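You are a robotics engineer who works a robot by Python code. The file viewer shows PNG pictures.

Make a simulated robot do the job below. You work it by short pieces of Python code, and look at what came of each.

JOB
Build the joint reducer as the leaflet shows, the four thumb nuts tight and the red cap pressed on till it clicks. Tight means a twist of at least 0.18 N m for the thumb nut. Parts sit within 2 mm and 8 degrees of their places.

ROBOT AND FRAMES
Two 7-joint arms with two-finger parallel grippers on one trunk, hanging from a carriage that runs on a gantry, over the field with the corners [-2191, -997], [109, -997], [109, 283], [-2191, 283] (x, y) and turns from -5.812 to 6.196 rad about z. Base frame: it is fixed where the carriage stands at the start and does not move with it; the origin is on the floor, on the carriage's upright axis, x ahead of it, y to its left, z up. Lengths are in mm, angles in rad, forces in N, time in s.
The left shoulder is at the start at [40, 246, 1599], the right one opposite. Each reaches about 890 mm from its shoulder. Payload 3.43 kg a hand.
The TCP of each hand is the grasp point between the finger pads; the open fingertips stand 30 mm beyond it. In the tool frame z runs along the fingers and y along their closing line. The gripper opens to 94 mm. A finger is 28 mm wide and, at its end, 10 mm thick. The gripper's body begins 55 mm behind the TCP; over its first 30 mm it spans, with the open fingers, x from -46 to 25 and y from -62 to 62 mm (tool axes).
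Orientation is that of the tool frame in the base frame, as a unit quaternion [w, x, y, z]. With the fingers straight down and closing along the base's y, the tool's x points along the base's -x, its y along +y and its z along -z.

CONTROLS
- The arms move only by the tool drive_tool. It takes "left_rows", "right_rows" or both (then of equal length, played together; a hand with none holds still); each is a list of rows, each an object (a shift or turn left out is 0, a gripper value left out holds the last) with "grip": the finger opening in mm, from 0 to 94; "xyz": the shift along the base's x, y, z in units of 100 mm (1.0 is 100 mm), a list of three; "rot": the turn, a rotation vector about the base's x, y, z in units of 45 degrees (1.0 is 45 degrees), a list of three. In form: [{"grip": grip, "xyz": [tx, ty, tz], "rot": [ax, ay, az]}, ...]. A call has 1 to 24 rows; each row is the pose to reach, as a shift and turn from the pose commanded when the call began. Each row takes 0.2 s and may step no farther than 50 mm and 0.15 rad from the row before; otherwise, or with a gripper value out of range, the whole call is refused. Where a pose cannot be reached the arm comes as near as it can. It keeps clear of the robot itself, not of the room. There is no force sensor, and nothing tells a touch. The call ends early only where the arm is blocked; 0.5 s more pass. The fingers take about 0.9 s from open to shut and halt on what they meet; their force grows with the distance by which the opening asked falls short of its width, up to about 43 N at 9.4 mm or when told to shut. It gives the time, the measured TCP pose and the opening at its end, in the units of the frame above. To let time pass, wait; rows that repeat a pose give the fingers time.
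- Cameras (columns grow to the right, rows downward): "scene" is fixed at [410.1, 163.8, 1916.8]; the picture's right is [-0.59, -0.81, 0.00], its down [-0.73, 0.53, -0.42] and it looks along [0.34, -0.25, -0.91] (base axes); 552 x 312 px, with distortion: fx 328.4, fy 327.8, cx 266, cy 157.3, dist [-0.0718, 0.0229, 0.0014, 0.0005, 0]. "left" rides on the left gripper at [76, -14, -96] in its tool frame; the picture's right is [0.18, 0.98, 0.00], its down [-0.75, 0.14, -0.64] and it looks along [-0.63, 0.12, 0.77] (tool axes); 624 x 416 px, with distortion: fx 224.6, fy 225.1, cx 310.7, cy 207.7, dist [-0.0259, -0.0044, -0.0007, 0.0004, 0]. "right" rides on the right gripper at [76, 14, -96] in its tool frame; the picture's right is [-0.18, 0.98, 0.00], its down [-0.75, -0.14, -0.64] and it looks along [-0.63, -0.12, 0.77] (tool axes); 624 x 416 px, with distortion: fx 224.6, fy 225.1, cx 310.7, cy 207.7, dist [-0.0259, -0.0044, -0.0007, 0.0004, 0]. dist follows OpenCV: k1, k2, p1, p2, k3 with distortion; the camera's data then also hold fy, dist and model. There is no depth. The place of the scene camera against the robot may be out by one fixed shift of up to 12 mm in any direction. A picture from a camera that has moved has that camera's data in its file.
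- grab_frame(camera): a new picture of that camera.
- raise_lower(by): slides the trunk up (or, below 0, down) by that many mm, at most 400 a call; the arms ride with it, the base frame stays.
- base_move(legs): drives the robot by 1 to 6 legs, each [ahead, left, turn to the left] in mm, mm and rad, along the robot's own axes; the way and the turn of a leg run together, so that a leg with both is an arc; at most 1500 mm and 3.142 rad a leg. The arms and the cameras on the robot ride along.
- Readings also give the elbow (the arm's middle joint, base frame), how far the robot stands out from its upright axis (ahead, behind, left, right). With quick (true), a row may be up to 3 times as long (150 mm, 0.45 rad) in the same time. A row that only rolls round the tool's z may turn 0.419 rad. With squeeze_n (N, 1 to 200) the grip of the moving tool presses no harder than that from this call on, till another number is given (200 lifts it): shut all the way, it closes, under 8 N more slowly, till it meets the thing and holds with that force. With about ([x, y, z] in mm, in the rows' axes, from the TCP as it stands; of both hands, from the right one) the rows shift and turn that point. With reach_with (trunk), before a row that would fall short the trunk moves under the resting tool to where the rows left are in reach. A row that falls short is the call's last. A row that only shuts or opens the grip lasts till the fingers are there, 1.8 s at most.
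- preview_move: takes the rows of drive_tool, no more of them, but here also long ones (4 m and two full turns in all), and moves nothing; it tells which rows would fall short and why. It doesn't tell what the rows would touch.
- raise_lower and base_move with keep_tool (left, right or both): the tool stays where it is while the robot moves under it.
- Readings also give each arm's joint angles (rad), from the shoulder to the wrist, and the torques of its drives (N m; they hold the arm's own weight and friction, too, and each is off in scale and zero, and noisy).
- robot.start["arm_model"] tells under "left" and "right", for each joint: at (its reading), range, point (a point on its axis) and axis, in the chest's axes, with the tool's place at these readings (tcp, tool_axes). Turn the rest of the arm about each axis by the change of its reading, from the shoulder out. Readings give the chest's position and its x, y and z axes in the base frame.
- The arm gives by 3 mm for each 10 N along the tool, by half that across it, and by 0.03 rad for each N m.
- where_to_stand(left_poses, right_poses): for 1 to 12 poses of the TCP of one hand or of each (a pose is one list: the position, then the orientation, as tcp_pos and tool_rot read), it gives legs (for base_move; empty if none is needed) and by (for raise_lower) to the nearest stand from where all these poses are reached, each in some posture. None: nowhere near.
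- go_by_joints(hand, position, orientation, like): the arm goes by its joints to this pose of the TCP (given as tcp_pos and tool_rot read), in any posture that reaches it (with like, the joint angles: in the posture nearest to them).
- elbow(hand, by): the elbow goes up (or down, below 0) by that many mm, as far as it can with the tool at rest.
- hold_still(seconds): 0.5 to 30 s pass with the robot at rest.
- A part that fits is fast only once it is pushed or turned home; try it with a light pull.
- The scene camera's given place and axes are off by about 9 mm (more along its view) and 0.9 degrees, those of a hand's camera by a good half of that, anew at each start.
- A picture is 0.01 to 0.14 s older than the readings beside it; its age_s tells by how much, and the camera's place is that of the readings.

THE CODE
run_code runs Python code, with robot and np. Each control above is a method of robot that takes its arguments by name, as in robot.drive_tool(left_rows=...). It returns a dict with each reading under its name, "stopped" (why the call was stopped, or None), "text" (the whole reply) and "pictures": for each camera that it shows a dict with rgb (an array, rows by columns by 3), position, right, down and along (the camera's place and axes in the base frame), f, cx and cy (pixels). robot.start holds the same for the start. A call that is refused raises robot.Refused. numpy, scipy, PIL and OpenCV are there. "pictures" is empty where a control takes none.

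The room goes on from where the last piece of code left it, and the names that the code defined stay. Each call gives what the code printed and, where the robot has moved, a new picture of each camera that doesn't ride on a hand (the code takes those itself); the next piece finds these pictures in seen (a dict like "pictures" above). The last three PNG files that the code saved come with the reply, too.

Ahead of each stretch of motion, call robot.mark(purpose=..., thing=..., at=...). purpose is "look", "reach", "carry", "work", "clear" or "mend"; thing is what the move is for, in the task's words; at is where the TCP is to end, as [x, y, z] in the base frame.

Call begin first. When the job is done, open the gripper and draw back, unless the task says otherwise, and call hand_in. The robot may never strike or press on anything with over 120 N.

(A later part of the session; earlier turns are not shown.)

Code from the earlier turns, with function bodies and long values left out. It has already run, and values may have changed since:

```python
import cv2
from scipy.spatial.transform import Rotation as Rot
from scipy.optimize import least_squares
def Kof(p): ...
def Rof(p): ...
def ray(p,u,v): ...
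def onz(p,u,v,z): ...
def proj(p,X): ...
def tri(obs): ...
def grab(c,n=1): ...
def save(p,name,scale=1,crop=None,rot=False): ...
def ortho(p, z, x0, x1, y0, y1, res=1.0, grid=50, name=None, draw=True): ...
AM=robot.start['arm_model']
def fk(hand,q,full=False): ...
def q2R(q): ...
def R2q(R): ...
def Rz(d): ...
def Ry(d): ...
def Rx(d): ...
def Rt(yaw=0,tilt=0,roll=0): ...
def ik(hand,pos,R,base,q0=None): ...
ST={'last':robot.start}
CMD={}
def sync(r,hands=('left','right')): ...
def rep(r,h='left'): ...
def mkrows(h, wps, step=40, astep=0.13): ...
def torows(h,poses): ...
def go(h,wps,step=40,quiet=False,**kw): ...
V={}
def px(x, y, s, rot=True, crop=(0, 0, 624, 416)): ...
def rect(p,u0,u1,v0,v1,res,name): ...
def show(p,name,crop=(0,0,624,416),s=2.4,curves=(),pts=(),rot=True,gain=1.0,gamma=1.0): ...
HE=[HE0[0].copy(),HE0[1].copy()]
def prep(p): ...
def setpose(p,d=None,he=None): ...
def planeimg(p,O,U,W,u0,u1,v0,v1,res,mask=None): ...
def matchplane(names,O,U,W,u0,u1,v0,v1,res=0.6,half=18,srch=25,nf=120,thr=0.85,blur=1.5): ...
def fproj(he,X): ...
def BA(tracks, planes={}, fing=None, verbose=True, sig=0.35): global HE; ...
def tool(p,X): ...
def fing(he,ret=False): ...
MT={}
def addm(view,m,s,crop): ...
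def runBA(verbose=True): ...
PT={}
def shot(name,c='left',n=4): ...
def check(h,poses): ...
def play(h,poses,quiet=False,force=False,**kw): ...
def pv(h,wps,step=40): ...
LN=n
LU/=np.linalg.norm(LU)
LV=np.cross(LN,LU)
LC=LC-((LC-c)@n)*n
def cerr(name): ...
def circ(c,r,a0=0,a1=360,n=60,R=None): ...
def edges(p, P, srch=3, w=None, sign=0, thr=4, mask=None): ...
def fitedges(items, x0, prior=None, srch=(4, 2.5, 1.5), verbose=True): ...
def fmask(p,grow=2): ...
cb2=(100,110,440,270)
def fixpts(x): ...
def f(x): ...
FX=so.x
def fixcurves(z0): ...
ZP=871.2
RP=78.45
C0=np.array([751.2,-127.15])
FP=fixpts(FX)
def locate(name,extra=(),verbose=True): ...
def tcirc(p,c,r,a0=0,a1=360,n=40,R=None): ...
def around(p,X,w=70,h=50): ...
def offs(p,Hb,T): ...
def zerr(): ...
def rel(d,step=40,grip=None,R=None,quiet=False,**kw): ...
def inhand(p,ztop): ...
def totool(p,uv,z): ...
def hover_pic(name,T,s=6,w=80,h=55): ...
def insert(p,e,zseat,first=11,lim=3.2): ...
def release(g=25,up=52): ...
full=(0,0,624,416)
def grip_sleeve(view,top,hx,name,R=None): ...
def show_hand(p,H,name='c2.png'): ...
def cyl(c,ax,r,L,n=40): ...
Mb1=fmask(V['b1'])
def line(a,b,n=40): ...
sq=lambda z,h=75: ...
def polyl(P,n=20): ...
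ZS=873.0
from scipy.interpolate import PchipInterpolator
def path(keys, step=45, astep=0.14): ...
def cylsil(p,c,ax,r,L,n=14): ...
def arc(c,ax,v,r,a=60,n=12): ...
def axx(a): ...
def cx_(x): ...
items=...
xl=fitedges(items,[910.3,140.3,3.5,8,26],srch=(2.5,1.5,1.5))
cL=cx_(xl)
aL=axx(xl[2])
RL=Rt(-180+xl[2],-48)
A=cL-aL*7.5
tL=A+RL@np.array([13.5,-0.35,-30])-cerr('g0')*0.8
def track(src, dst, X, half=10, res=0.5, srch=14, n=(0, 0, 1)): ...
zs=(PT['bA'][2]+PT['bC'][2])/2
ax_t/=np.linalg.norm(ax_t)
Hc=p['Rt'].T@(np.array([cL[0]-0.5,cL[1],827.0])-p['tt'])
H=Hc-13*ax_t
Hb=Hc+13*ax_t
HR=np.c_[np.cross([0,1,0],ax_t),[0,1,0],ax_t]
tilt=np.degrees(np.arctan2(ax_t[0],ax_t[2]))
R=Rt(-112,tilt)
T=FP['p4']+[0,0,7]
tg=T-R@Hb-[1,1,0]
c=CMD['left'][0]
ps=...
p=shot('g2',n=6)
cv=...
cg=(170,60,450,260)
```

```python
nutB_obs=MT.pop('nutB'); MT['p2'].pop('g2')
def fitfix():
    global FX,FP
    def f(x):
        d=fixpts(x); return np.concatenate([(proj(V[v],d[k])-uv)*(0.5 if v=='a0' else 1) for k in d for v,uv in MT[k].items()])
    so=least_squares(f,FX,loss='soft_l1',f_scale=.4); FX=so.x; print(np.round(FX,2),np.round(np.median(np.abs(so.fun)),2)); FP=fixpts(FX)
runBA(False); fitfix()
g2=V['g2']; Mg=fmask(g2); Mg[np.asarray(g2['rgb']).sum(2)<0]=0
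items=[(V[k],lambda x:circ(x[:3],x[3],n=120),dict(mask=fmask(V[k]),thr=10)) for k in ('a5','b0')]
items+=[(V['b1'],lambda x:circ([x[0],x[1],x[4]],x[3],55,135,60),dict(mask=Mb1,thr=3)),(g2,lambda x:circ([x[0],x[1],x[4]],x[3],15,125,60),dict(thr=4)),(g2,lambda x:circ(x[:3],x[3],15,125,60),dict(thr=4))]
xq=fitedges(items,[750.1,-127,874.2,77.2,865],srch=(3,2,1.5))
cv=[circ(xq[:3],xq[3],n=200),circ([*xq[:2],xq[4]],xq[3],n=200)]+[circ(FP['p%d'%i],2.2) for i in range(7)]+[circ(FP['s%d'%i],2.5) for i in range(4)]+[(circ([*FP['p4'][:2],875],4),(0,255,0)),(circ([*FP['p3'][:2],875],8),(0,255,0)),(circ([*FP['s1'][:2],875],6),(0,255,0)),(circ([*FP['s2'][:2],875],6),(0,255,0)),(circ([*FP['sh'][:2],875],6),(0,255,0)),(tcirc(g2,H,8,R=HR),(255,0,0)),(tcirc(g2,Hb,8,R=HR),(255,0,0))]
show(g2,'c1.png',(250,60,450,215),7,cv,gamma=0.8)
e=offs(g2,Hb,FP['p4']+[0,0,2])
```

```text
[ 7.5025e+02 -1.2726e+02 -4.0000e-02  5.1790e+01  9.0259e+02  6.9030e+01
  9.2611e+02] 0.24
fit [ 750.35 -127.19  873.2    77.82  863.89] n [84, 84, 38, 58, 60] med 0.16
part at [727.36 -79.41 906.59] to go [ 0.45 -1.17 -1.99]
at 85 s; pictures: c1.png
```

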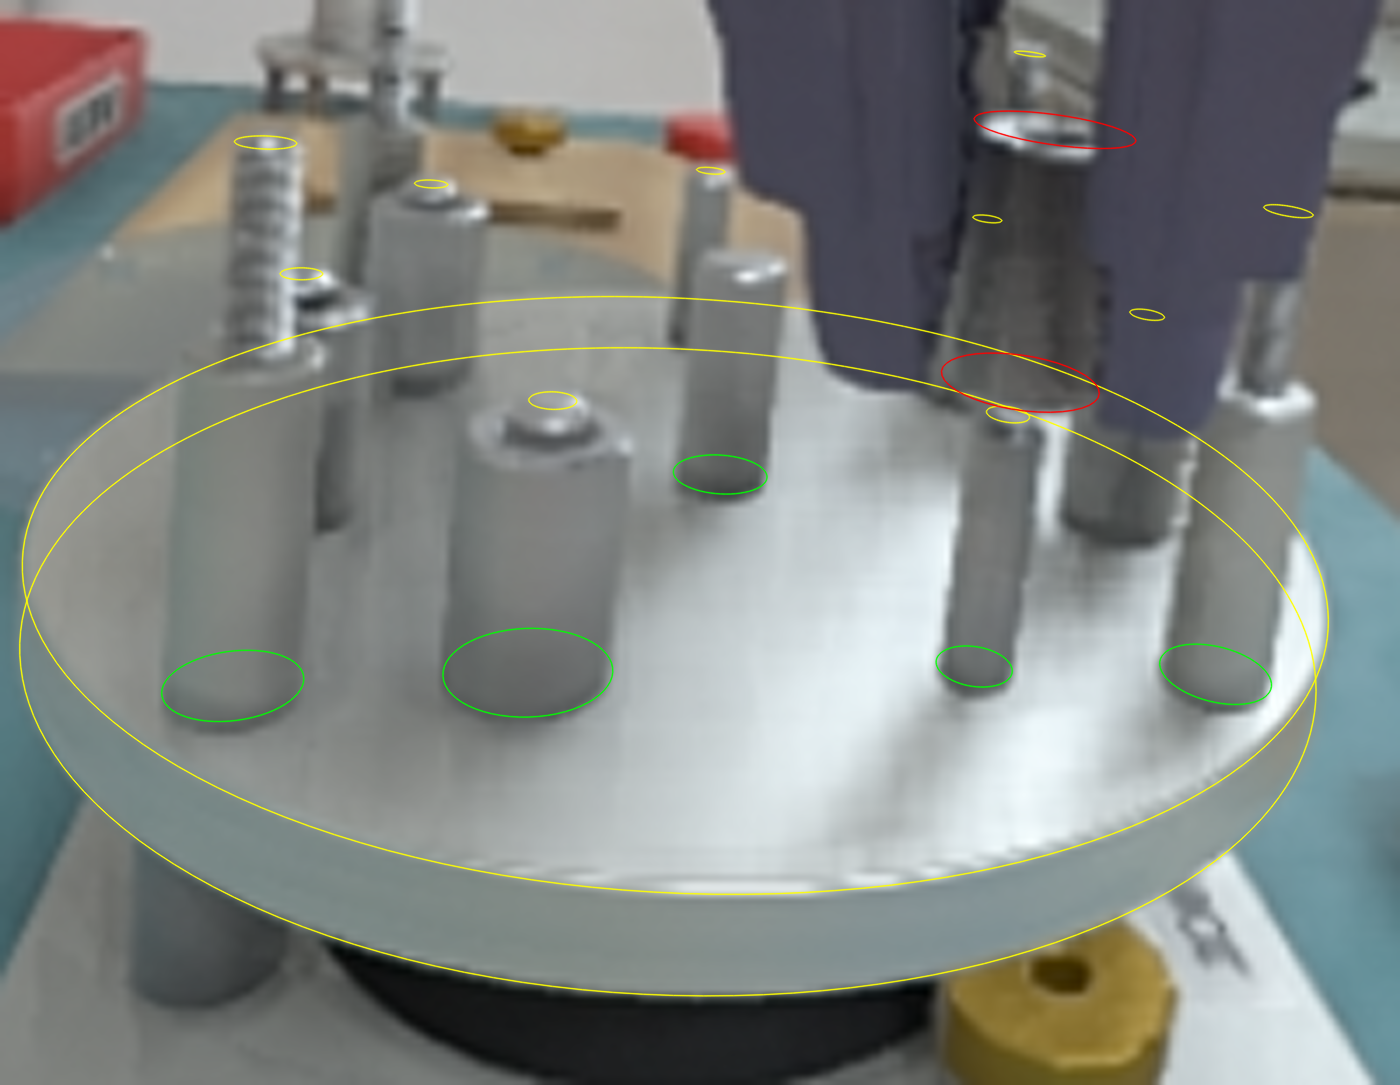

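```python
C0=np.array([750.3,-127.2]); ZP=873.2; RP=77.85; ZS=874.2; FX[:3]=[*C0,0]; FX[3]=51.9; FX[5]=69.1; FP=fixpts(FX)
def boxpts(x0,x1,y0,y1,z0,z1,d=2.0):
    g=[np.linspace(a,b,max(2,int(abs(b-a)/d)+1)) for a,b in((x0,x1),(y0,y1),(z0,z1))]
    P=np.stack(np.meshgrid(*g,indexing='ij'),-1); m=np.zeros(P.shape[:3],bool); m[[0,-1]]=1; m[:,[0,-1]]=1; m[:,:,[0,-1]]=1
    return P[m]
def hand_pts(g):
    o={}
    for nm,s in (('f+',1),('f-',-1)):
        P=np.vstack([boxpts(-13.6,13.6,0,9.5,13,30,1.5),boxpts(-15,15,0,16,-15,13),boxpts(-15,15,0,21,-55,-15,3)]); P[:,1]=s*(P[:,1]+g/2); o[nm]=P
    o['body']=np.vstack([boxpts(-46,25,-62,62,-85,-55,4),boxpts(-50,40,-65,65,-150,-85,8)]); o['cam']=boxpts(55,110,-35,20,-135,-80,6)
    return o
def dcyl(P,c,r,z0,z1):
    a=np.hypot(P[:,0]-c[0],P[:,1]-c[1])-r; b=np.maximum(z0-P[:,2],P[:,2]-z1)
    return np.where((a<0)&(b<0),np.maximum(a,b),np.hypot(np.maximum(a,0),np.maximum(b,0)))
def dbox(P,lo,hi):
    q=np.maximum(np.array(lo)-P,P-np.array(hi)); return np.linalg.norm(np.maximum(q,0),axis=1)+np.minimum(q.max(1),0)
OBS={'table':lambda P:dbox(P,(575,-620,780),(1180,385,819)),'square':lambda P:dbox(P,(675.3,-202.2,819),(825.3,-52.2,827)),'pedestal':lambda P:dcyl(P,C0,45,827,864),'plate':lambda P:dcyl(P,C0,78,863.6,874.2),'shaft':lambda P:dcyl(P,C0,6,874,904),
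 'boardL':lambda P:dbox(P,(626,22.5,819),(885,283,827.5)),'leaflet':lambda P:np.maximum((P-LC)@LN,np.maximum(np.abs((P-LC)@LU)-215,(P-LC)@LV-310))}
for i in range(4):
    OBS['post%d'%i]=lambda P,i=i:np.minimum(dcyl(P,FP['s%d'%i],6,874,907),dcyl(P,FP['s%d'%i],3,874,926.3))
    OBS['screw%d'%i]=lambda P,i=i:dcyl(P,C0+65.3*np.sign(FP['s%d'%i][:2]-C0),4.5,827,830.5)
for i in range(7): OBS['pin%d'%i]=lambda P,i=i:np.minimum(dcyl(P,FP['p%d'%i],8,874,900),dcyl(P,FP['p%d'%i],4,874,902.7))
def clear(pos,R,g,skip=(),lim=8,pr=True):
    out=[]
    for nm,P in hand_pts(g).items():
        W=np.array(pos)+P@R.T
        for k,f in OBS.items():
            if k in skip: continue
            d=f(W).min()
            if d<lim: out.append((round(float(d),1),nm,k))
    out.sort()
    if pr: print(np.round(pos,1),g,out)
    return out
p=g2; Rn=p['Rt']
for dz in (15,18,21): clear(p['tt']+[e[0],e[1],-dz],Rn,21,skip=('pin4',))
z0=zerr(); c=CMD['left'][0].copy()
go('left',[(c+[e[0],e[1],-1],None,None),(c+[e[0],e[1],-11],None,None,4)])
print('dz',zerr()-z0)
p=shot('g3',n=4); show(p,'c1.png',(250,90,400,215),6,[(tcirc(p,H,8,R=HR),(255,0,0)),(tcirc(p,Hb,8,R=HR),(255,0,0))],gamma=0.7)
```

```text
[736.5 -57.8 924.5] 21 [(1.8, 'f-', 'post2')]
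[736.5 -57.8 921.5] 21 [(0.3, 'f-', 'post2')]
[736.5 -57.8 918.5] 21 [(-0.8, 'f-', 'post2')]
t 86.0 tcp [734.8, -59.0, 927.9] err [-1.8  0.6 -1.3] roterr [-0.42  0.09  0.06] gap 14.6 q [ 0.96  1.42 -1.68  1.5  -0.33  0.51  0.82] chest [105.6, 49.2, 1372.0] stopped None
dz -1.8000000000000682
at 86 s; pictures: scene, c1.png
```

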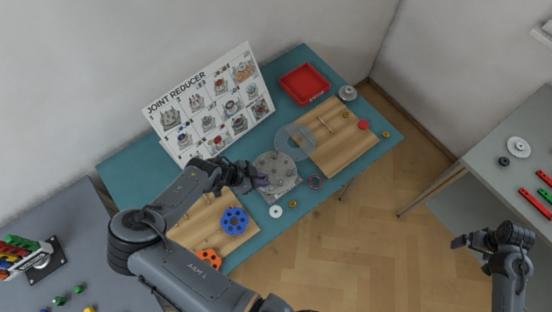

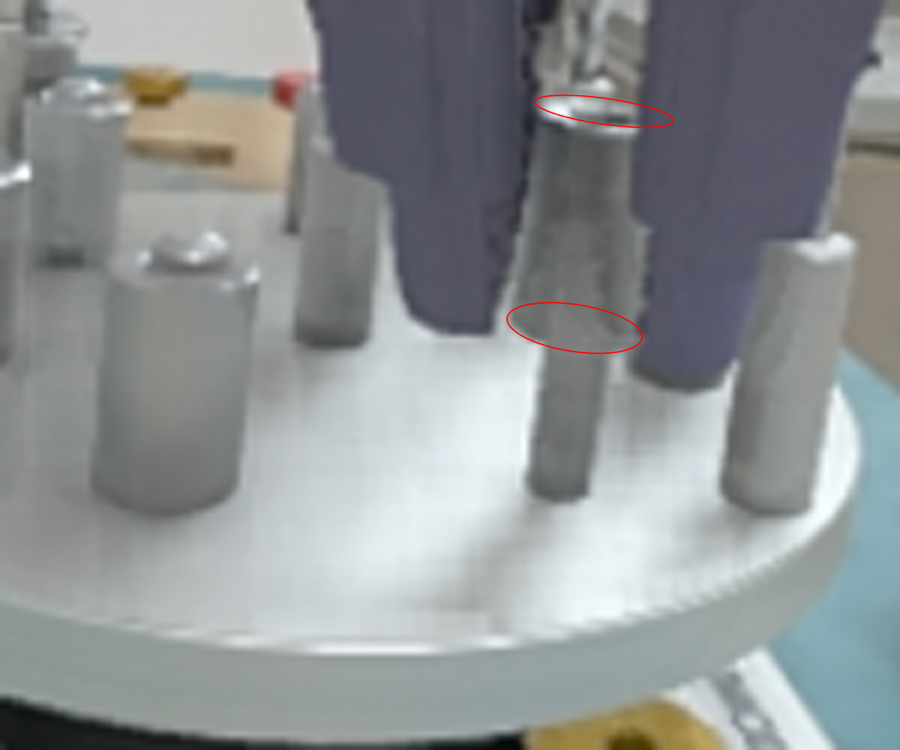

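```python
for yw in (-100,-112,-120,-128,-136):
    R=Rt(yw,tilt); pos=np.array([*FP['p4'][:2],ZS+4])-R@Hb; print(yw,end=' '); clear(pos,R,20,skip=('pin4',),lim=6)
```

```text
-100 [731.6 -56.6 911.2] 20 [(0.5, 'f-', 'post2'), (5.7, 'f+', 'plate'), (5.7, 'f-', 'plate')]
-112 [736.5 -57.9 911.2] 20 [(-0.3, 'f-', 'post2'), (5.7, 'f+', 'plate'), (5.7, 'f-', 'plate')]
-120 [739.5 -59.4 911.2] 20 [(0.6, 'f-', 'post2'), (5.4, 'f+', 'pin3'), (5.7, 'f+', 'plate'), (5.7, 'f-', 'plate')]
-128 [742.4 -61.2 911.2] 20 [(1.8, 'f+', 'pin3'), (2.7, 'f-', 'post2'), (5.7, 'f+', 'plate'), (5.7, 'f-', 'plate')]
-136 [744.9 -63.4 911.2] 20 [(-2.3, 'f+', 'pin3'), (5.4, 'f-', 'post2'), (5.7, 'f+', 'plate'), (5.7, 'f-', 'plate')]
at 86 s; pictures: none, as the robot has not moved
```

```python
c=CMD['left'][0].copy(); zb=tool(p,Hb)[2]; print(zb)
def about(yw,z): return c+(np.array([0,0,z-zb])-Rt(yw,tilt)@Hb+Rt(-112,tilt)@Hb),Rt(yw,tilt)
go('left',[(*about(-120,zb-5),None),(*about(-127,zb-11),None),(*about(-127,ZS+2.5),None)])
p=shot('g4',n=3); a=show(p,None,(250,90,400,215),4,gamma=0.7)
c=CMD['left'][0].copy()
robot.mark(purpose='clear',thing='sleeve',at=[float(x) for x in c+[8,10,50]])
go('left',[(c,None,20),(c+[2,3,25],None,None,25),(c+[10,14,52],None,None,30)])
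p=shot('g5',n=6); show(p,'c1.png',(130,0,480,230),4,gamma=0.8); save(a,'c2.png')
```

```text
894.69830848132
t 87.1 tcp [741.4, -62.7, 911.0] err [-0.8 -0.1 -0.2] roterr [-0.09  0.02 -0.13] gap 14.6 q [ 1.13  1.28 -1.86  1.3  -0.48  0.72  0.56] chest [104.1, 49.0, 1368.6] stopped None
t 89.4 tcp [753.3, -48.7, 961.9] err [ 1.1 -0.1 -1.3] roterr [-0.08  0.12  0.39] gap 19.6 q [ 1.24  1.39 -1.83  1.37 -0.65  0.72  0.51] chest [104.6, 48.9, 1368.6] stopped None
at 89 s; pictures: scene, c1.png, c2.png
```

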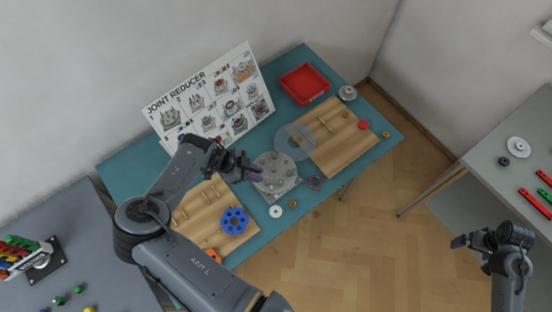

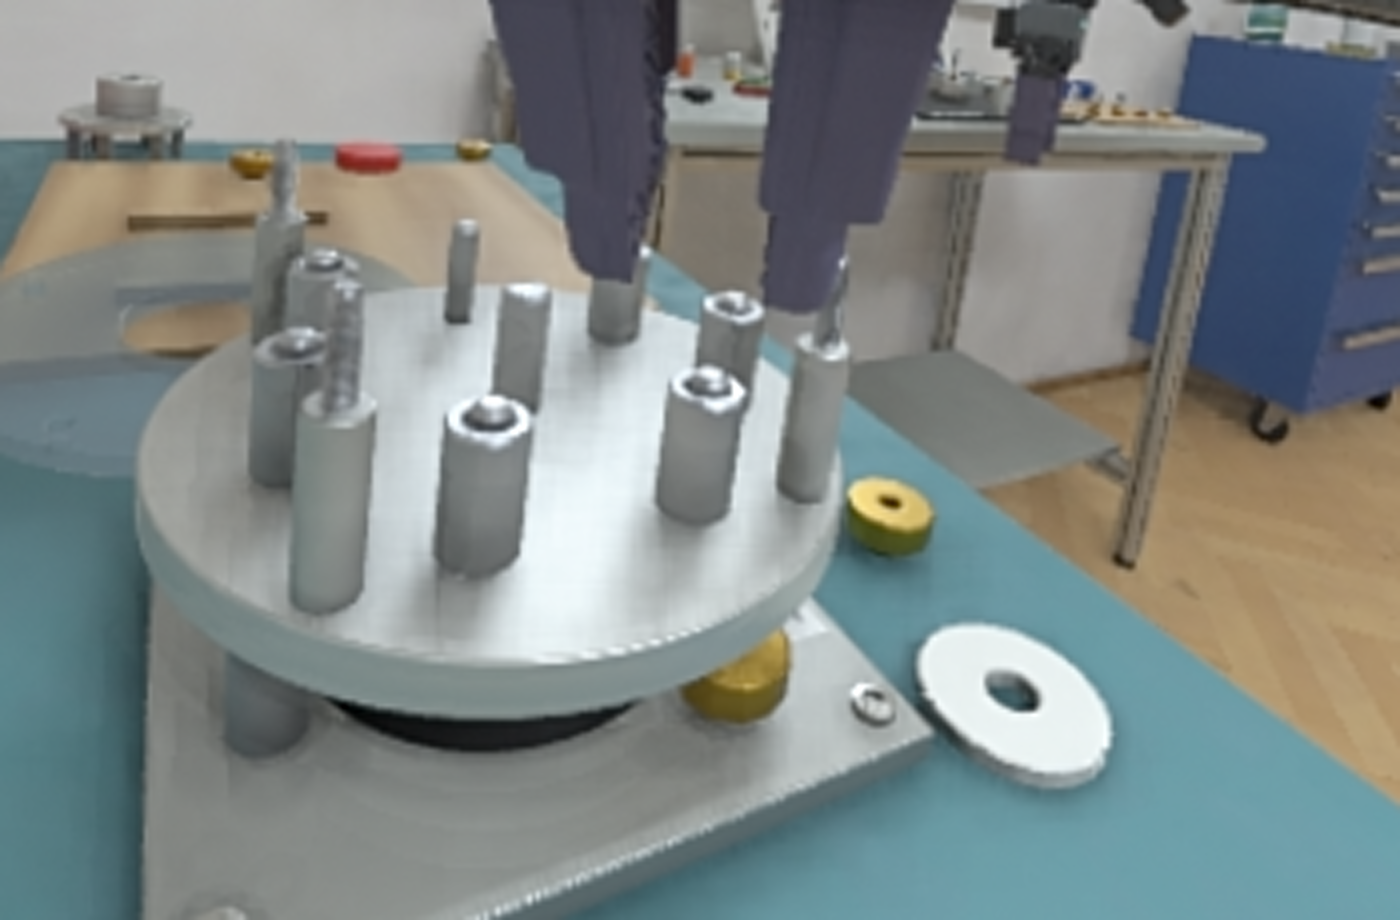

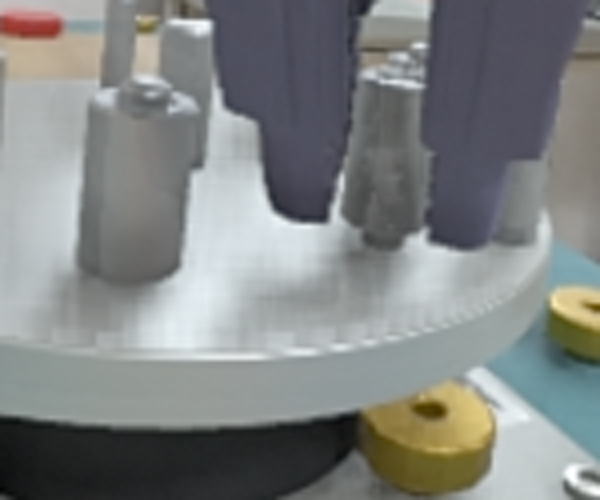

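```python
ZU=863.9
def locate(name,verbose=True,extra=()):
    p=V[name]; p['d']=np.zeros(6); setpose(p); M=fmask(p)
    P=circ([*C0,ZP],RP,n=200); nrm=(P[:,:2]-C0)/RP; f_=np.sum(nrm*(p['position'][:2]-P[:,:2]),1)
    cs=[(P,f_<-1),(circ([*C0,ZU],RP,n=200),f_>8)]+[(c,np.ones(len(c),bool)) for c in extra]
    d=np.zeros(3)
    for s in (4,2.5,1.5):
        ob=[]
        for c,v in cs:
            i,E,N=edges(p,c,s,thr=7,mask=M); k=v[i]; ob.append((c[i][k],E[k],N[k]))
        def f(x):
            setpose(p,np.r_[x,0,0,0]); return np.r_[np.concatenate([np.sum((proj(p,c)-E)*N,1) for c,E,N in ob if len(c)]),x*0.5]
        so=least_squares(f,d,loss='cauchy',f_scale=0.35); d=so.x; p['d']=np.r_[d,0,0,0]; setpose(p)
    if verbose: print('locate',name,np.round(d,2),'n',[len(o[0]) for o in ob],'med',round(float(np.median(np.abs(so.fun))),2),'true tcp',np.round(p['tt'],2),'cmd err',np.round(cerr(name),2))
    return p
for k in ('g5','g4','g3','b4','c2','d3','e3','f3'): locate(k)
K0=np.array([802,-104.]); N0=np.array([713,-79.])
def vsil(p,c,r,z0,z1,n=12): return cylsil(p,np.array([c[0],c[1],(z0+z1)/2]),[0,0,1],r,(z1-z0)/.8,n)
def near(p,c,r,z,a=60,n=14): return arc(np.array([c[0],c[1],z]),[0,0,1],p['position']-np.array([c[0],c[1],z]),r,a,n)
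items=[]
for k in ('g2','g5','g3'):
    p=V[k]; items+=[(p,lambda x,p=p:near(p,x,7.8,827.3),dict(thr=2))]+[(p,lambda x,p=p,i=i:vsil(p,x,8,828,834,6)[i],dict(thr=2)) for i in(0,1)]
xk=fitedges(items,K0,srch=(4,2.5,1.5)); K0=xk
print('K r,az',np.linalg.norm(K0-C0),np.degrees(np.arctan2(*(K0-C0)[::-1])))
ims=[show(V[k],None,around(V[k],[*K0,835],28,22),7,[circ([*K0,827],8)]+vsil(V[k],K0,8,827,852),gamma=0.7) for k in ('g2','g5','g0')]
ims2=[show(V[k],None,around(V[k],[*N0,835],28,22),7,[circ([*N0,842],12),circ([*N0,832],12),circ([*N0,842],3)],gamma=0.7) for k in ('g4','g5','b2')]
save(np.vstack([np.hstack(ims),np.hstack(ims2)]),'c1.png')
```

```text
locate g5 [ 1.8  -0.16 -1.36] n [79, 66] med 0.2 true tcp [755.25 -48.25 961.29] cmd err [ 3.09  0.4  -1.86]
locate g4 [1.1  0.53 0.8 ] n [55, 61] med 0.21 true tcp [742.38 -61.18 911.34] cmd err [0.22 1.47 0.19]
locate g3 [ 1.11 -0.09 -0.76] n [50, 67] med 0.16 true tcp [736.87 -57.92 926.8 ] cmd err [ 0.24  1.71 -2.35]
locate b4 [ 0.97  0.39 -0.2 ] n [101, 32] med 0.16 true tcp [ 801.34 -115.58  944.13] cmd err [0.73 1.69 2.28]
locate c2 [ 1.05 -0.11 -0.71] n [59, 42] med 0.14 true tcp [ 701.76 -117.95  915.61] cmd err [ 1.17 -0.3   0.8 ]
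locate d3 [ 0.56  0.27 -0.51] n [106, 0] med 0.15 true tcp [ 788.69 -156.98  918.66] cmd err [1.52 0.74 1.32]
locate e3 [0.54 0.   0.54] n [107, 0] med 0.08 true tcp [ 711.14 -156.48  917.81] cmd err [1.13 2.47 0.62]
locate f3 [-0.06  0.41  0.73] n [106, 0] med 0.08 true tcp [770.19 -79.95 918.35] cmd err [-0.27  1.1   0.88]
fit [ 804.03 -102.66] n [14, 4, 6, 14, 5, 6, 14, 5, 6] med 0.15
K r,az 59.070173212216275 24.543322376909224
at 89 s; pictures: c1.png
```

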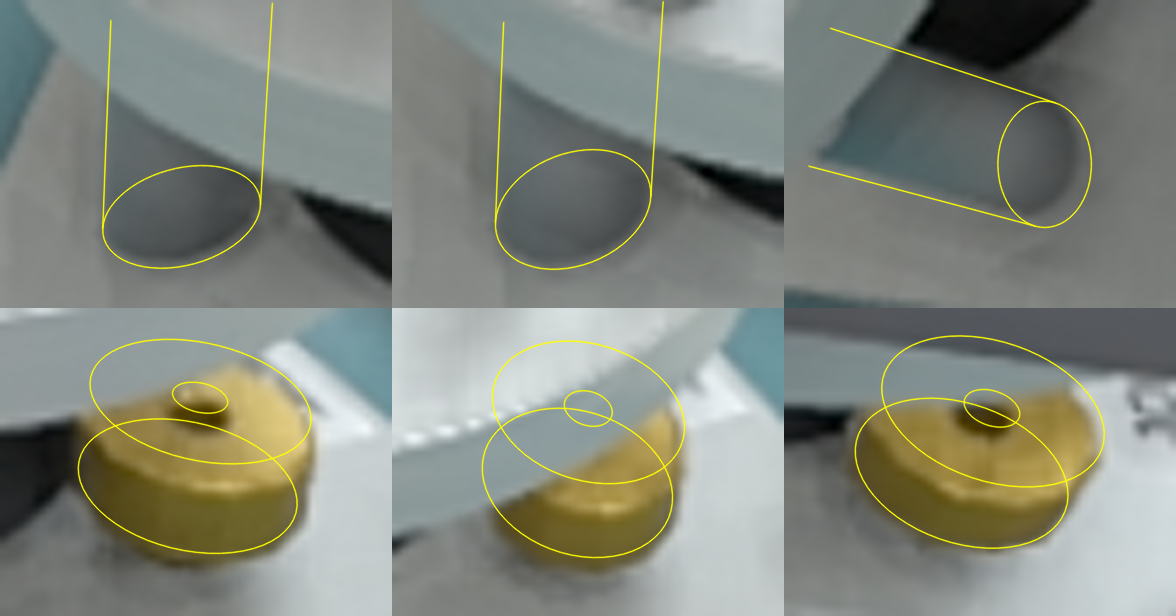

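```python
K0=np.array([803.8,-103.4])
def rake_pose(az,al,lat,z,tau=47,g=94,side=1):
    R=Rt(az-90,0,-tau) if side>0 else Rt(az+90,0,tau)
    u=axx(az); v=axx(az+90); Pt=np.r_[C0,0]+al*u+lat*v+[0,0,z]
    return Pt-R@np.array([0,side*g/2,30]),R
az=15; u,v=axx(az)[:2],axx(az+90)[:2]; print('K along,lat',(K0-C0)@u,(K0-C0)@v)
for lat in (-19,0,15,30): pos,R=rake_pose(az,53,lat,837.3); clear(pos,R,94,lim=7)
def slerp_path(keys,step=45,astep=0.14):
    # keys: (pos,R,grip); smooth in position and in the rotation vector from the first key
    R0=keys[0][1]; K=np.array([np.r_[k[0],Rot.from_matrix(k[1]@R0.T).as_rotvec(),-1 if k[2] is None else k[2]] for k in keys],float)
    s=np.r_[0,np.cumsum([max(np.linalg.norm(K[i+1,:3]-K[i,:3])/step,np.linalg.norm(K[i+1,3:6]-K[i,3:6])/astep,.3) for i in range(len(K)-1)])]
    F=PchipInterpolator(s,K); t=np.linspace(0,s[-1],600); Q=F(t); RR=Rot.from_rotvec(Q[:,3:6])
    ds=np.maximum(np.linalg.norm(np.diff(Q[:,:3],axis=0),axis=1)/step,(RR[1:]*RR[:-1].inv()).magnitude()/astep); S=np.r_[0,np.cumsum(ds+1e-9)]
    n=int(np.ceil(S[-1])); Q=F(np.interp(np.arange(1,n+1)/n*S[-1],S,t))
    return [(q[:3],Rot.from_rotvec(q[3:6]).as_matrix()@R0,None if q[6]<0 else float(np.round(q[6],1))) for q in Q]
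def mid(R0,R1,f): return Rot.from_rotvec(Rot.from_matrix(R1@R0.T).as_rotvec()*f).as_matrix()@R0
def clearpath(ps,g0=None,skip=(),lim=8):
    g=g0
    for i,(pos,R,gg) in enumerate(ps):
        g=gg if gg is not None else g
        o=clear(pos,R,g,skip,lim,False)
        if o: print(i,np.round(pos),g,o[:3])
c,Rc=CMD['left']; p0_,RK=rake_pose(az,53,-19,837.3); back=p0_+RK@[0,0,-70]; preK=p0_+RK@[0,0,-38]
ps=slerp_path([(c,Rc,20),((815,-70,985),mid(Rc,RK,.55),60),(back+[0,0,8],RK,94),(preK,RK,94)])
clearpath(ps)
full_=ps+[(rake_pose(az,53,l,837.3)[0],RK,94) for l in (-19,5,30)]+[(rake_pose(az,53,30,837.3)[0]+RK@[0,0,-45],RK,94)]
print(len(full_),check('left',full_))
```

```text
K along,lat 57.83692497990515 9.142215752694957
[ 796.6 -134.5  892.1] 94 [(2.4, 'f+', 'plate'), (3.4, 'f+', 'square'), (6.0, 'f-', 'shaft')]
[ 791.7 -116.1  892.1] 94 [(2.3, 'f+', 'plate'), (3.4, 'f+', 'square'), (5.0, 'f-', 'shaft')]
[ 787.8 -101.6  892.1] 94 [(2.3, 'f+', 'plate'), (3.4, 'f+', 'square'), (5.1, 'f-', 'shaft')]
[784.  -87.1 892.1] 94 [(3.2, 'f+', 'plate'), (3.4, 'f+', 'square'), (4.9, 'f-', 'pin4'), (6.7, 'f+', 'screw1')]
9 [ 823. -127.  918.] 94.0 [(3.0, 'f+', 'plate')]
PREVIEW: left hand would fall short: row 8, 9, 10, 11, 12, 13, 14 (row 8: the arm is stretched; short by 10.0 mm and 0.07 rad; the last pose is in reach with the trunk moved by -50.0 mm; with reach_with the robot looks for a place from which the rows are in reach)
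14 False
at 89 s; pictures: scene
```

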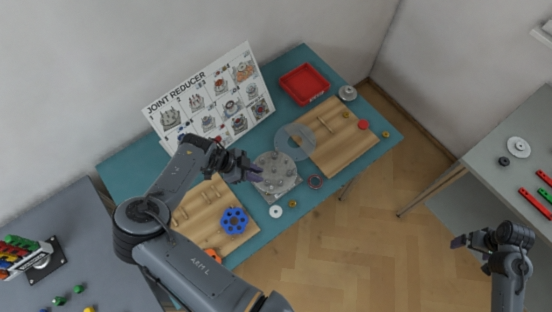

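```python
qn=np.array(ST['last']['left_joint angles'])
def iktrack(poses,base,q0):
    q=q0; out=[]
    for pos,R in poses:
        e,q=ik('left',pos,R,base,q); out.append((round(e,1),np.round(q,2).tolist()))
    return out
for base in [(107,-20,-70,1370),(107,-80,-75,1370),(107,-140,-75,1370),(107,-80,-75,1310)]:
    print(base)
    o=iktrack([(c,Rc)]+[(a,b) for a,b,_ in full_],base,qn)
    for i in (0,8,11,13,14): print('   ',o[i])
    print('   hub',ik('left',(845,-565,885),Rt(-90),base,[1.1,.8,-1.5,.6,-1,0,1]),'blk',ik('left',(715,345,850),Rt(-90),base,[.3,1.4,-1.3,.8,-.9,.4,.5])[0])
```

```text
(107, -20, -70, 1370)
    (np.float64(0.0), [1.2, 1.81, -2.02, 1.51, -0.46, 0.82, 0.46])
    (np.float64(7.1), [1.18, 1.03, -2.52, 0.4, -0.8, 1.71, 1.11])
    (np.float64(0.0), [1.05, 0.99, -2.33, 0.5, -0.45, 1.54, 1.59])
    (np.float64(0.0), [1.12, 1.13, -2.37, 0.72, -0.51, 1.43, 1.48])
    (np.float64(0.0), [1.15, 1.11, -2.46, 0.59, -0.47, 1.57, 1.5])
   hub (np.float64(101.06894230532633), array([ 1.24619439,  0.35198739, -2.51562998,  0.18780912, -0.44071926,
        0.66115519,  1.84159701])) blk 0.005166308269695058
(107, -80, -75, 1370)
    (np.float64(0.0), [1.24, 1.99, -2.18, 1.48, -0.43, 0.92, 0.34])
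    (np.float64(1.4), [1.07, 1.19, -2.52, 0.44, -0.97, 1.75, 0.82])
    (np.float64(0.0), [0.85, 1.1, -2.2, 0.45, -0.82, 1.59, 1.13])
    (np.float64(0.0), [0.8, 1.21, -2.11, 0.59, -0.91, 1.5, 1.0])
    (np.float64(0.0), [0.86, 1.2, -2.3, 0.48, -0.79, 1.66, 1.07])
   hub (np.float64(56.508696793711444), array([ 1.21441311,  0.48253281, -2.51563   ,  0.18548014, -0.50197891,
        0.77666539,  1.77784305])) blk 0.0044163953984735944
(107, -140, -75, 1370)
    (np.float64(0.0), [1.23, 2.03, -2.26, 1.41, -0.42, 1.01, 0.24])
    (np.float64(6.9), [-1.1, 1.68, -0.32, 0.88, 0.05, 1.48, 1.68])
    (np.float64(37.2), [-1.1, 1.67, -0.24, 1.12, -0.14, 1.19, 1.67])
    (np.float64(27.7), [-1.1, 1.62, -0.3, 1.09, -0.13, 1.23, 1.6])
    (np.float64(24.9), [-1.1, 1.64, -0.35, 0.98, -0.03, 1.36, 1.68])
   hub (np.float64(28.32451029448388), array([ 1.20051835,  0.52731813, -2.51563   ,  0.19206127, -0.57191089,
        0.84323267,  1.69065126])) blk 0.00605023861377581
(107, -80, -75, 1310)
    (np.float64(0.0), [1.13, 2.1, -1.94, 1.59, -0.6, 0.93, 0.3])
    (np.float64(0.0), [-0.88, 1.81, -0.37, 0.94, -0.51, 1.52, 1.32])
    (np.float64(12.0), [-1.1, 1.78, -0.21, 1.1, -0.05, 1.33, 1.85])
    (np.float64(0.0), [-1.1, 1.74, -0.28, 1.08, -0.03, 1.37, 1.79])
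    (np.float64(0.0), [-1.06, 1.74, -0.33, 0.97, -0.04, 1.49, 1.78])
   hub (np.float64(44.52270509678407), array([ 1.3270186 ,  0.49352746, -2.51563   ,  0.21318065, -0.66293153,
        0.82485381,  1.65768614])) blk 0.005696529058974956
at 89 s; pictures: none, as the robot has not moved
```

```python
rng=np.random.default_rng(0); RG=np.array(AM['left']['range'])
def best_ik(pos,R,base,n=8):
    bx,by,h,cz=base; Rb=Rz(h); p=Rb.T@(np.array(pos,float)-np.array([bx,by,cz])); Rr=Rb.T@R; mid_=RG.mean(1); hw=(RG[:,1]-RG[:,0])/2; out=[]
    for i in range(n):
        q0=mid_+hw*rng.uniform(-.7,.7,7)
        def f(q):
            T,A=fk('left',q); return np.r_[(T-p),200*Rot.from_matrix(A@Rr.T).as_rotvec(),1.0*((q-mid_)/hw)**4]
        s=least_squares(f,q0,bounds=(RG[:,0]+.03,RG[:,1]-.03),max_nfev=60); e=np.linalg.norm(s.fun[:6])
        if e<.5:
            m=np.minimum(s.x-RG[:,0],RG[:,1]-s.x).min()
            if all(np.abs(s.x-o[1]).max()>.2 for o in out): out.append((round(m,2),np.round(s.x,2)))
    return sorted(out,key=lambda o:-o[0])
for az in (15,24):
  pa,Ra=rake_pose(az,53,-19-(az-15),837.3); pa=pa+Ra@[0,0,-45]
  for base in [(107,50,-57.5,1320),(107,-20,-70,1330),(107,0,-70,1280),(107,-80,-75,1370)]:
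    print(az,base,[(m,q.tolist()) for m,q in best_ik(pa,Ra,base,6)[:2]])
```

```text
15 (107, 50, -57.5, 1320) []
15 (107, -20, -70, 1330) []
15 (107, 0, -70, 1280) []
15 (107, -80, -75, 1370) [(np.float64(0.25), [0.94, 1.27, -2.31, 0.61, 0.02, 1.58, 1.89])]
24 (107, 50, -57.5, 1320) []
24 (107, -20, -70, 1330) [(np.float64(0.14), [1.27, 1.11, -2.43, 0.57, -0.71, 1.57, 1.48])]
24 (107, 0, -70, 1280) [(np.float64(0.03), [0.81, 1.13, -1.77, 0.35, 1.17, 1.91, -2.97])]
24 (107, -80, -75, 1370) [(np.float64(0.44), [0.87, 1.31, -2.13, 0.63, -0.33, 1.53, 1.68])]
at 89 s; pictures: none, as the robot has not moved
```

```python
robot.mark(purpose='reach',thing='sleeve under the round plate',at=[797,-130,892])
h=ST['last']['robot x, y, heading'][2]; d=Rz(-np.degrees(h))@np.array([-1,-140,0])
r=robot.base_move(legs=[[float(d[0]),float(d[1]),0],[0,0,float(np.radians(-78)-h)]],keep_tool='left'); sync(r); rep(r); print(r['robot x, y, heading'],r['right_tcp_pos'])
az=20; u,v=axx(az)[:2],axx(az+90)[:2]; print('K along,lat',(K0-C0)@u,(K0-C0)@v)
c,Rc=CMD['left']; p0_,RK=rake_pose(az,53.5,-24,837.3); back=p0_+RK@[0,0,-55]; preK=p0_+RK@[0,0,-36]+3*axx(az)
ps=slerp_path([(c,Rc,20),((805,-70,980),mid(Rc,RK,.55),60),(back+[4,0,6],RK,94),(preK,RK,94)])
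clearpath(ps)
full_=ps+[(rake_pose(az,53.5,l,837.3)[0],RK,94) for l in (-24,5,28)]+[(rake_pose(az,53.5,28,837.3)[0]+RK@[0,0,-45],RK,94)]
print(len(full_),check('left',full_))
```

```text
t 95.8 tcp [753.3, -48.2, 962.8] err [0. 0. 0.] roterr [0. 0. 0.] gap 19.6 q [ 1.22  2.04 -2.25  1.46 -0.33  0.96  0.37] chest [103.0, -86.2, 1369.3] stopped None
[106.2, -85.0, -1.363] [-22.8, -586.1, 884.8]
K along,lat 58.41363462319701 4.066606706781341
9 [ 827. -125.  917.] 94.0 [(5.8, 'f+', 'plate')]
14 True
at 96 s; pictures: scene
```

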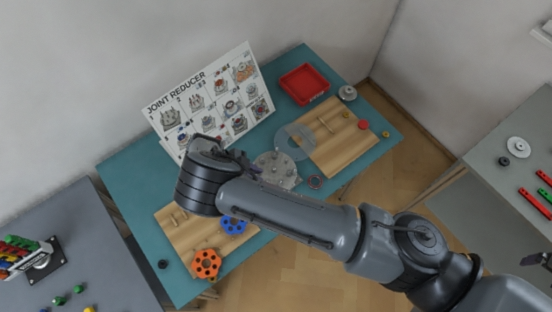

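```python
play('left',ps)
shot('h0',n=6); p=locate('h0')
def fixcv(): return [circ([*C0,ZP],RP,n=200),circ([*C0,ZU],RP,n=200),polyl(np.array([[C0[0]+a*75,C0[1]+b*75,827] for a,b in((1,1),(-1,1),(-1,-1),(1,-1),(1,1))]))]+[circ(FP['s%d'%i],3) for i in range(4)]+[circ(FP['p%d'%i],2.2) for i in range(7)]
show(p,'c1.png',(100,0,560,300),3.2,fixcv()+[(circ([*K0,827],8),(0,255,0))],gamma=0.8,rot=False)
```

```text
t 98.3 tcp [827.0, -124.4, 914.2] err [ 0.2  0.5 -2.5] roterr [ 0.12  0.26 -0.  ] gap 91.8 q [ 0.64  1.18 -2.04  0.34 -0.62  1.72  1.32] chest [102.9, -86.2, 1369.0] stopped None
locate h0 [-0.31 -0.04 -0.66] n [76, 34] med 0.26 true tcp [ 826.49 -123.95  913.44] cmd err [-0.35  0.93 -3.24]
at 98 s; pictures: scene, c1.png
```

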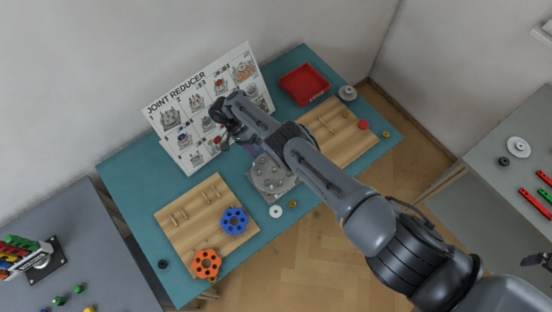

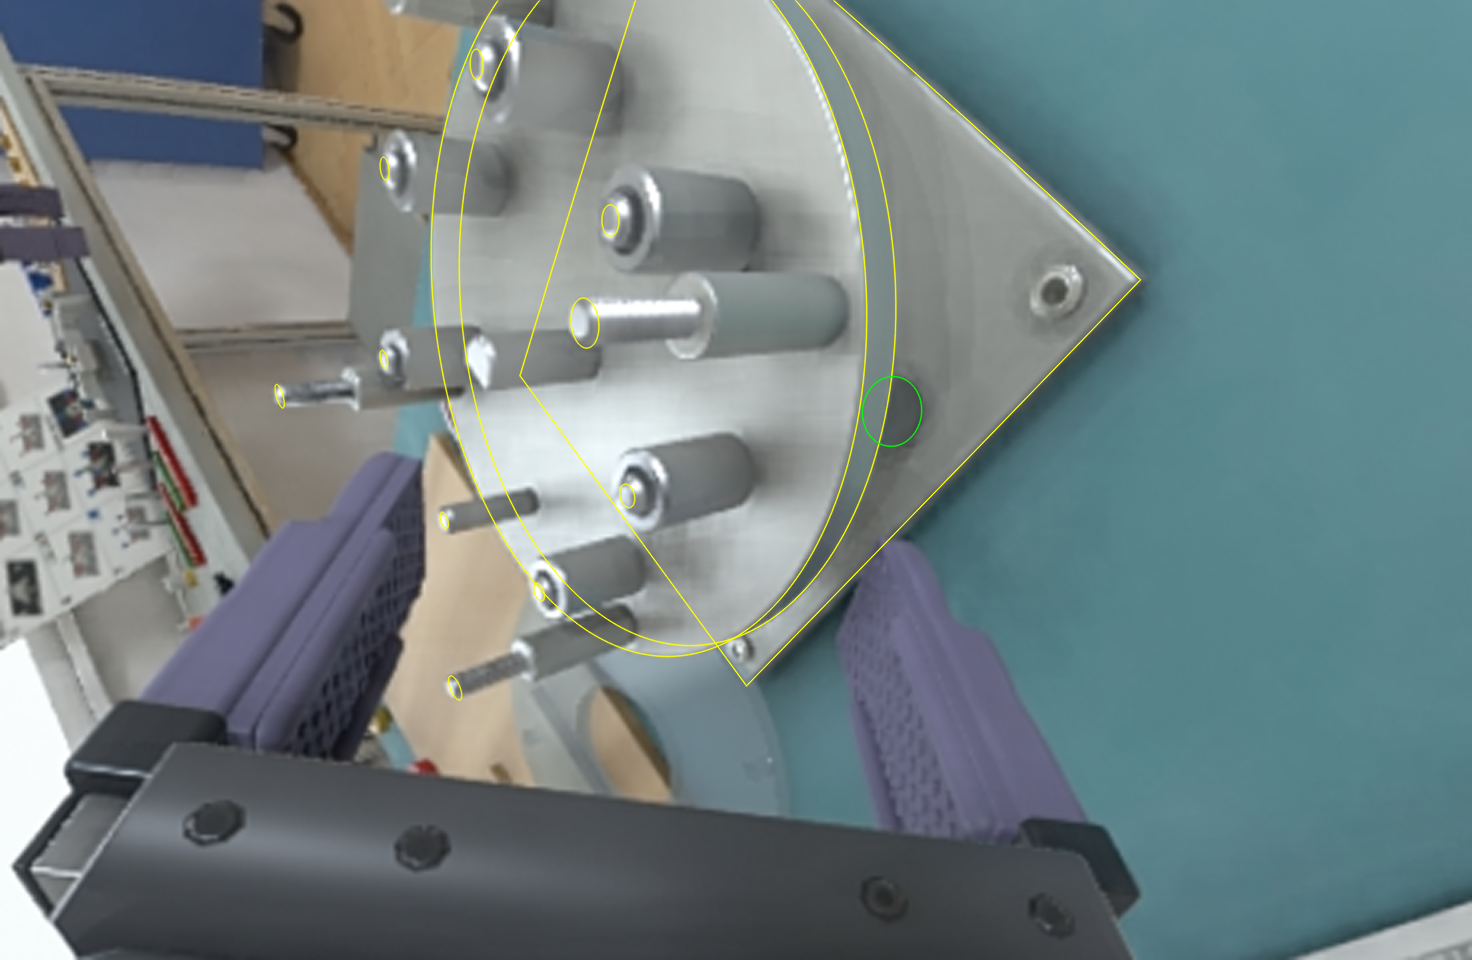

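```python
ce=cerr('h0'); g=ST['last']['left_finger_gap']
pos,_=rake_pose(az,54,-24,837.5,g=93)
go('left',[(pos-ce+RK@[0,0,-18]+1.5*axx(az),RK,None,20),(pos-ce,RK,None,10)])
shot('h1',n=6); p=locate('h1')
def tipcoords(p,az,side=1):
    X=tool(p,[0,side*p['gap']/2,30]); d=X[:2]-C0; return np.round([d@axx(az)[:2],d@axx(az+90)[:2],X[2]],1)
print(tipcoords(p,az)); clear(p['tt'],p['Rt'],p['gap'])
show(p,'c1.png',(250,60,500,260),5,fixcv()+[(circ([*K0,827],8),(0,255,0))],gamma=0.8,rot=False)
```

```text
t 99.3 tcp [801.1, -135.7, 893.8] err [ 0.7 -0.1 -1.4] roterr [-0.02  0.05 -0.01] gap 91.8 q [ 0.68  1.2  -1.97  0.48 -0.8   1.57  1.18] chest [102.7, -87.4, 1368.7] stopped None
locate h1 [ 1.37  0.3  -1.32] n [76, 18] med 0.21 true tcp [ 801.88 -134.96  892.79] cmd err [ 1.47  0.6  -2.42]
[ 55.1 -25.  838.7]
[ 801.9 -135.   892.8] 91.8 [(3.1, 'f+', 'plate'), (4.8, 'f+', 'square'), (7.5, 'f-', 'shaft')]
at 99 s; pictures: scene, c1.png
```

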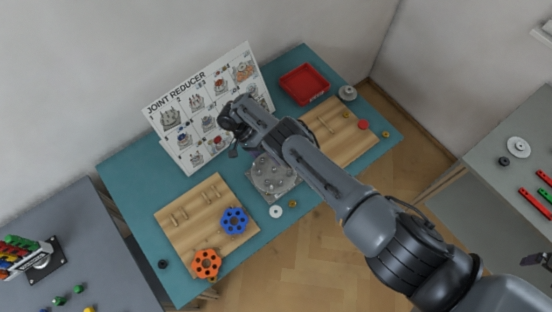

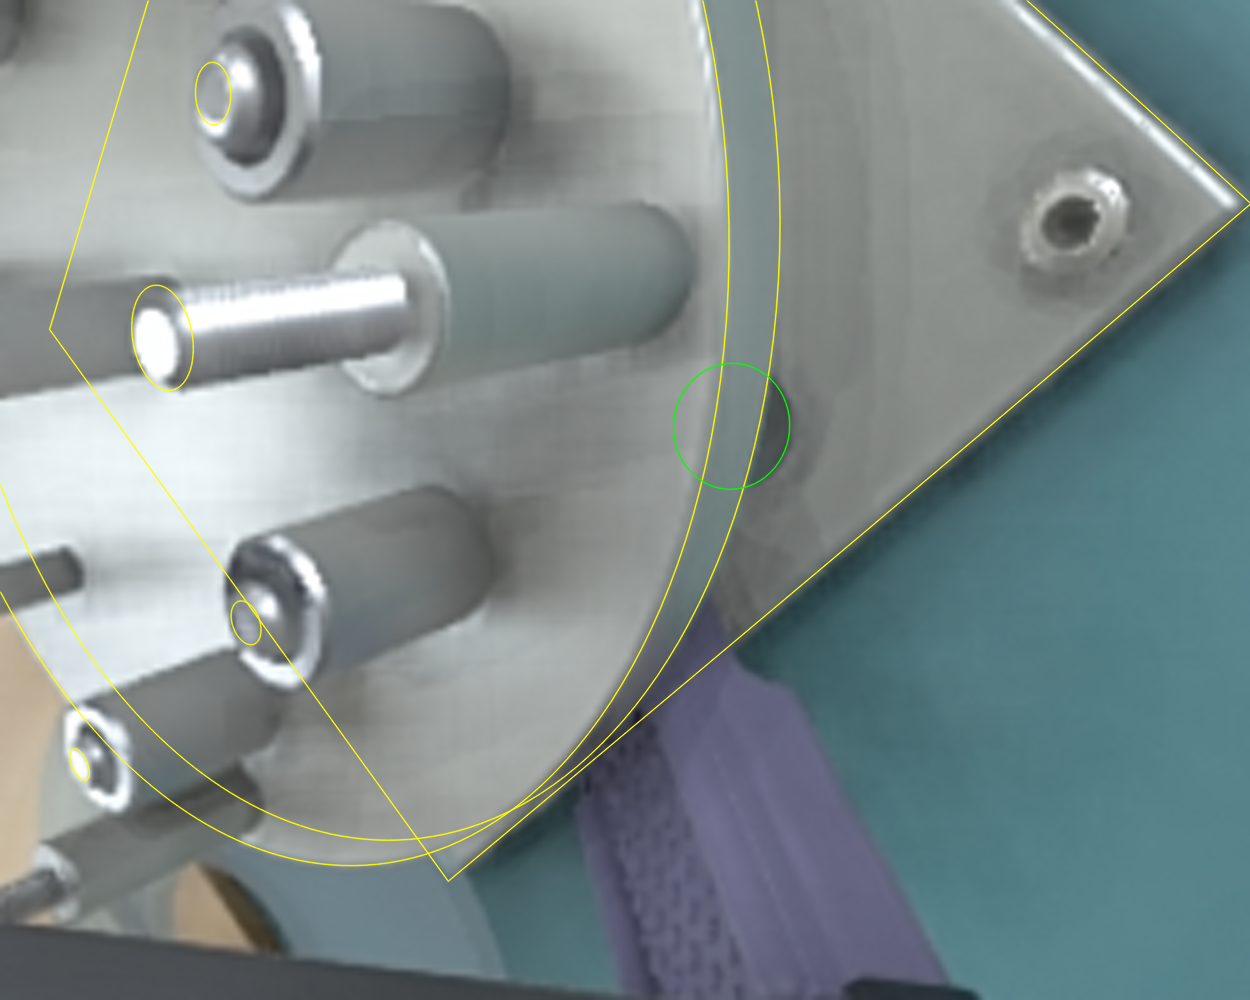

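```python
robot.mark(purpose='work',thing='sleeve under the round plate',at=[785,-88,892])
c=CMD['left'][0].copy(); U3,V3=axx(az),axx(az+90)
c1=c-1.6*U3+[0,0,-1.7]
go('left',[(c1+5*V3,None,None,6),(c1+32*V3,None,None,5.5)])
shot('h2',n=5); p=locate('h2'); print(tipcoords(p,az))
Kp=C0+58.4*U3[:2]+(tipcoords(p,az)[1]+21.6)*V3[:2]
show(p,'c1.png',(250,60,500,260),4,fixcv()+[(circ([*Kp,827],8),(0,255,0))],gamma=0.8,rot=False)
```

```text
t 100.9 tcp [788.1, -106.1, 892.3] err [ 0.1 -0.1 -1.2] roterr [-0.02  0.24  0.06] gap 91.9 q [ 0.59  1.27 -1.85  0.59 -0.88  1.49  1.08] chest [102.8, -87.3, 1368.7] stopped None
locate h2 [ 0.69  0.22 -0.92] n [61, 31] med 0.15 true tcp [ 788.46 -105.21  891.83] cmd err [ 0.49  0.83 -1.68]
[ 52.6   7.6 837.7]
at 101 s; pictures: scene, c1.png
```

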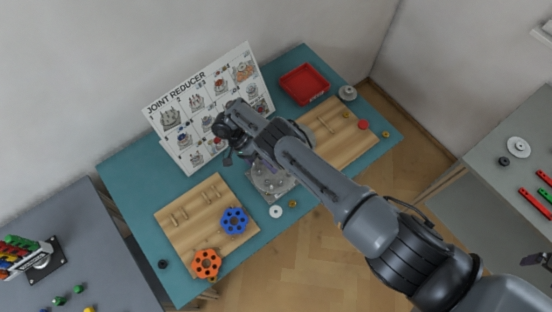

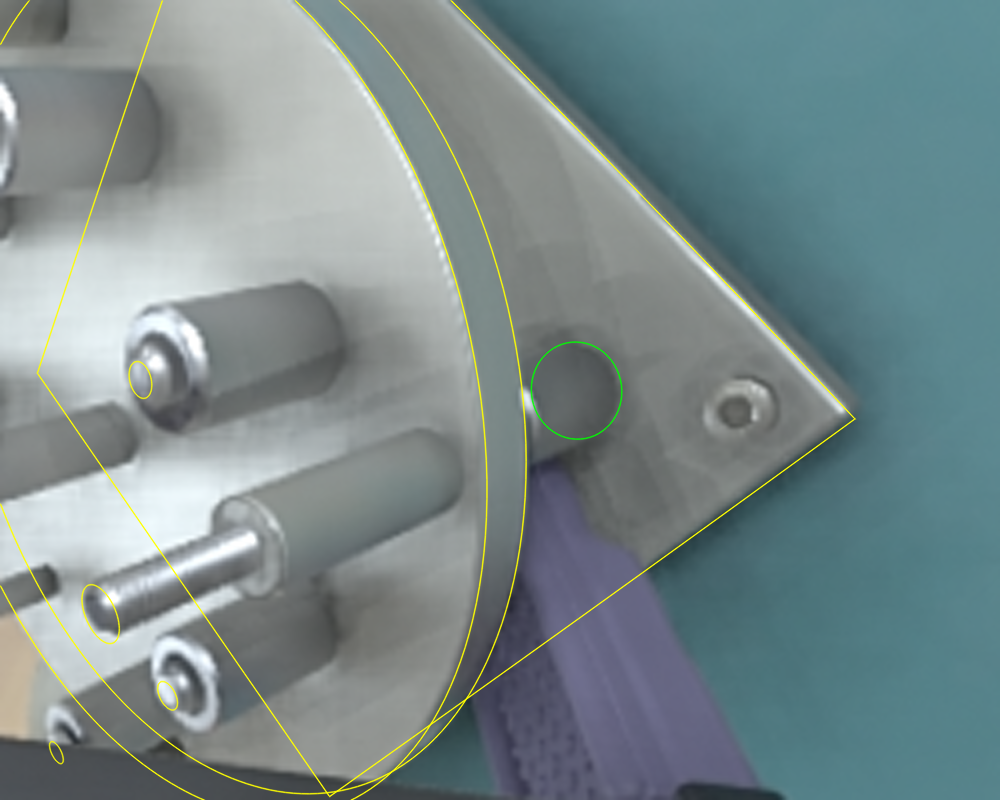

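```python
c=CMD['left'][0].copy()
go('left',[(c+20.5*V3+2.5*U3,None,None,5.5)],quiet=True)
c=CMD['left'][0].copy()
robot.mark(purpose='clear',thing='sleeve under the round plate',at=[float(x) for x in c+RK@[0,0,-45]])
go('left',[(c-3*V3+RK@[0,0,-4],None,None),(c-3*V3+RK@[0,0,-45]+3*U3,None,None,22)])
shot('h3',n=6); p=locate('h3')
Kp=C0+58.4*U3[:2]+49.7*V3[:2]
items=[(p,lambda x:near(p,x,7.8,827.3),dict(thr=2))]+[(p,lambda x,i=i:vsil(p,x,8,829,845,8)[i],dict(thr=2)) for i in(0,1)]
K1=fitedges(items,Kp,srch=(4,2.5,1.5)); print(Kp,np.linalg.norm(K1-C0),np.degrees(np.arctan2(*(K1-C0)[::-1])))
show(p,'c1.png',around(p,[*K1,840],90,70),5,fixcv()+[(circ([*K1,827],8),(0,255,0)),(circ([*K1,852],8),(0,255,0))],gamma=0.8,rot=False)
```

```text
t 103.3 tcp [817.4, -77.7, 922.8] err [-0.7 -1.2 -1.4] roterr [-0.09  0.22 -0.09] gap 91.8 q [ 0.62  1.29 -2.01  0.5  -0.74  1.65  1.15] chest [102.8, -87.2, 1368.7] stopped None
locate h3 [ 1.91  0.56 -0.58] n [94, 51] med 0.26 true tcp [819.52 -76.28 922.51] cmd err [ 1.44  0.17 -1.69]
fit [790.51 -60.97] n [13, 7, 1] med 0.17
[788.17964793 -60.52330038] 77.47810818906831 58.734355257686346
at 103 s; pictures: scene, c1.png
```

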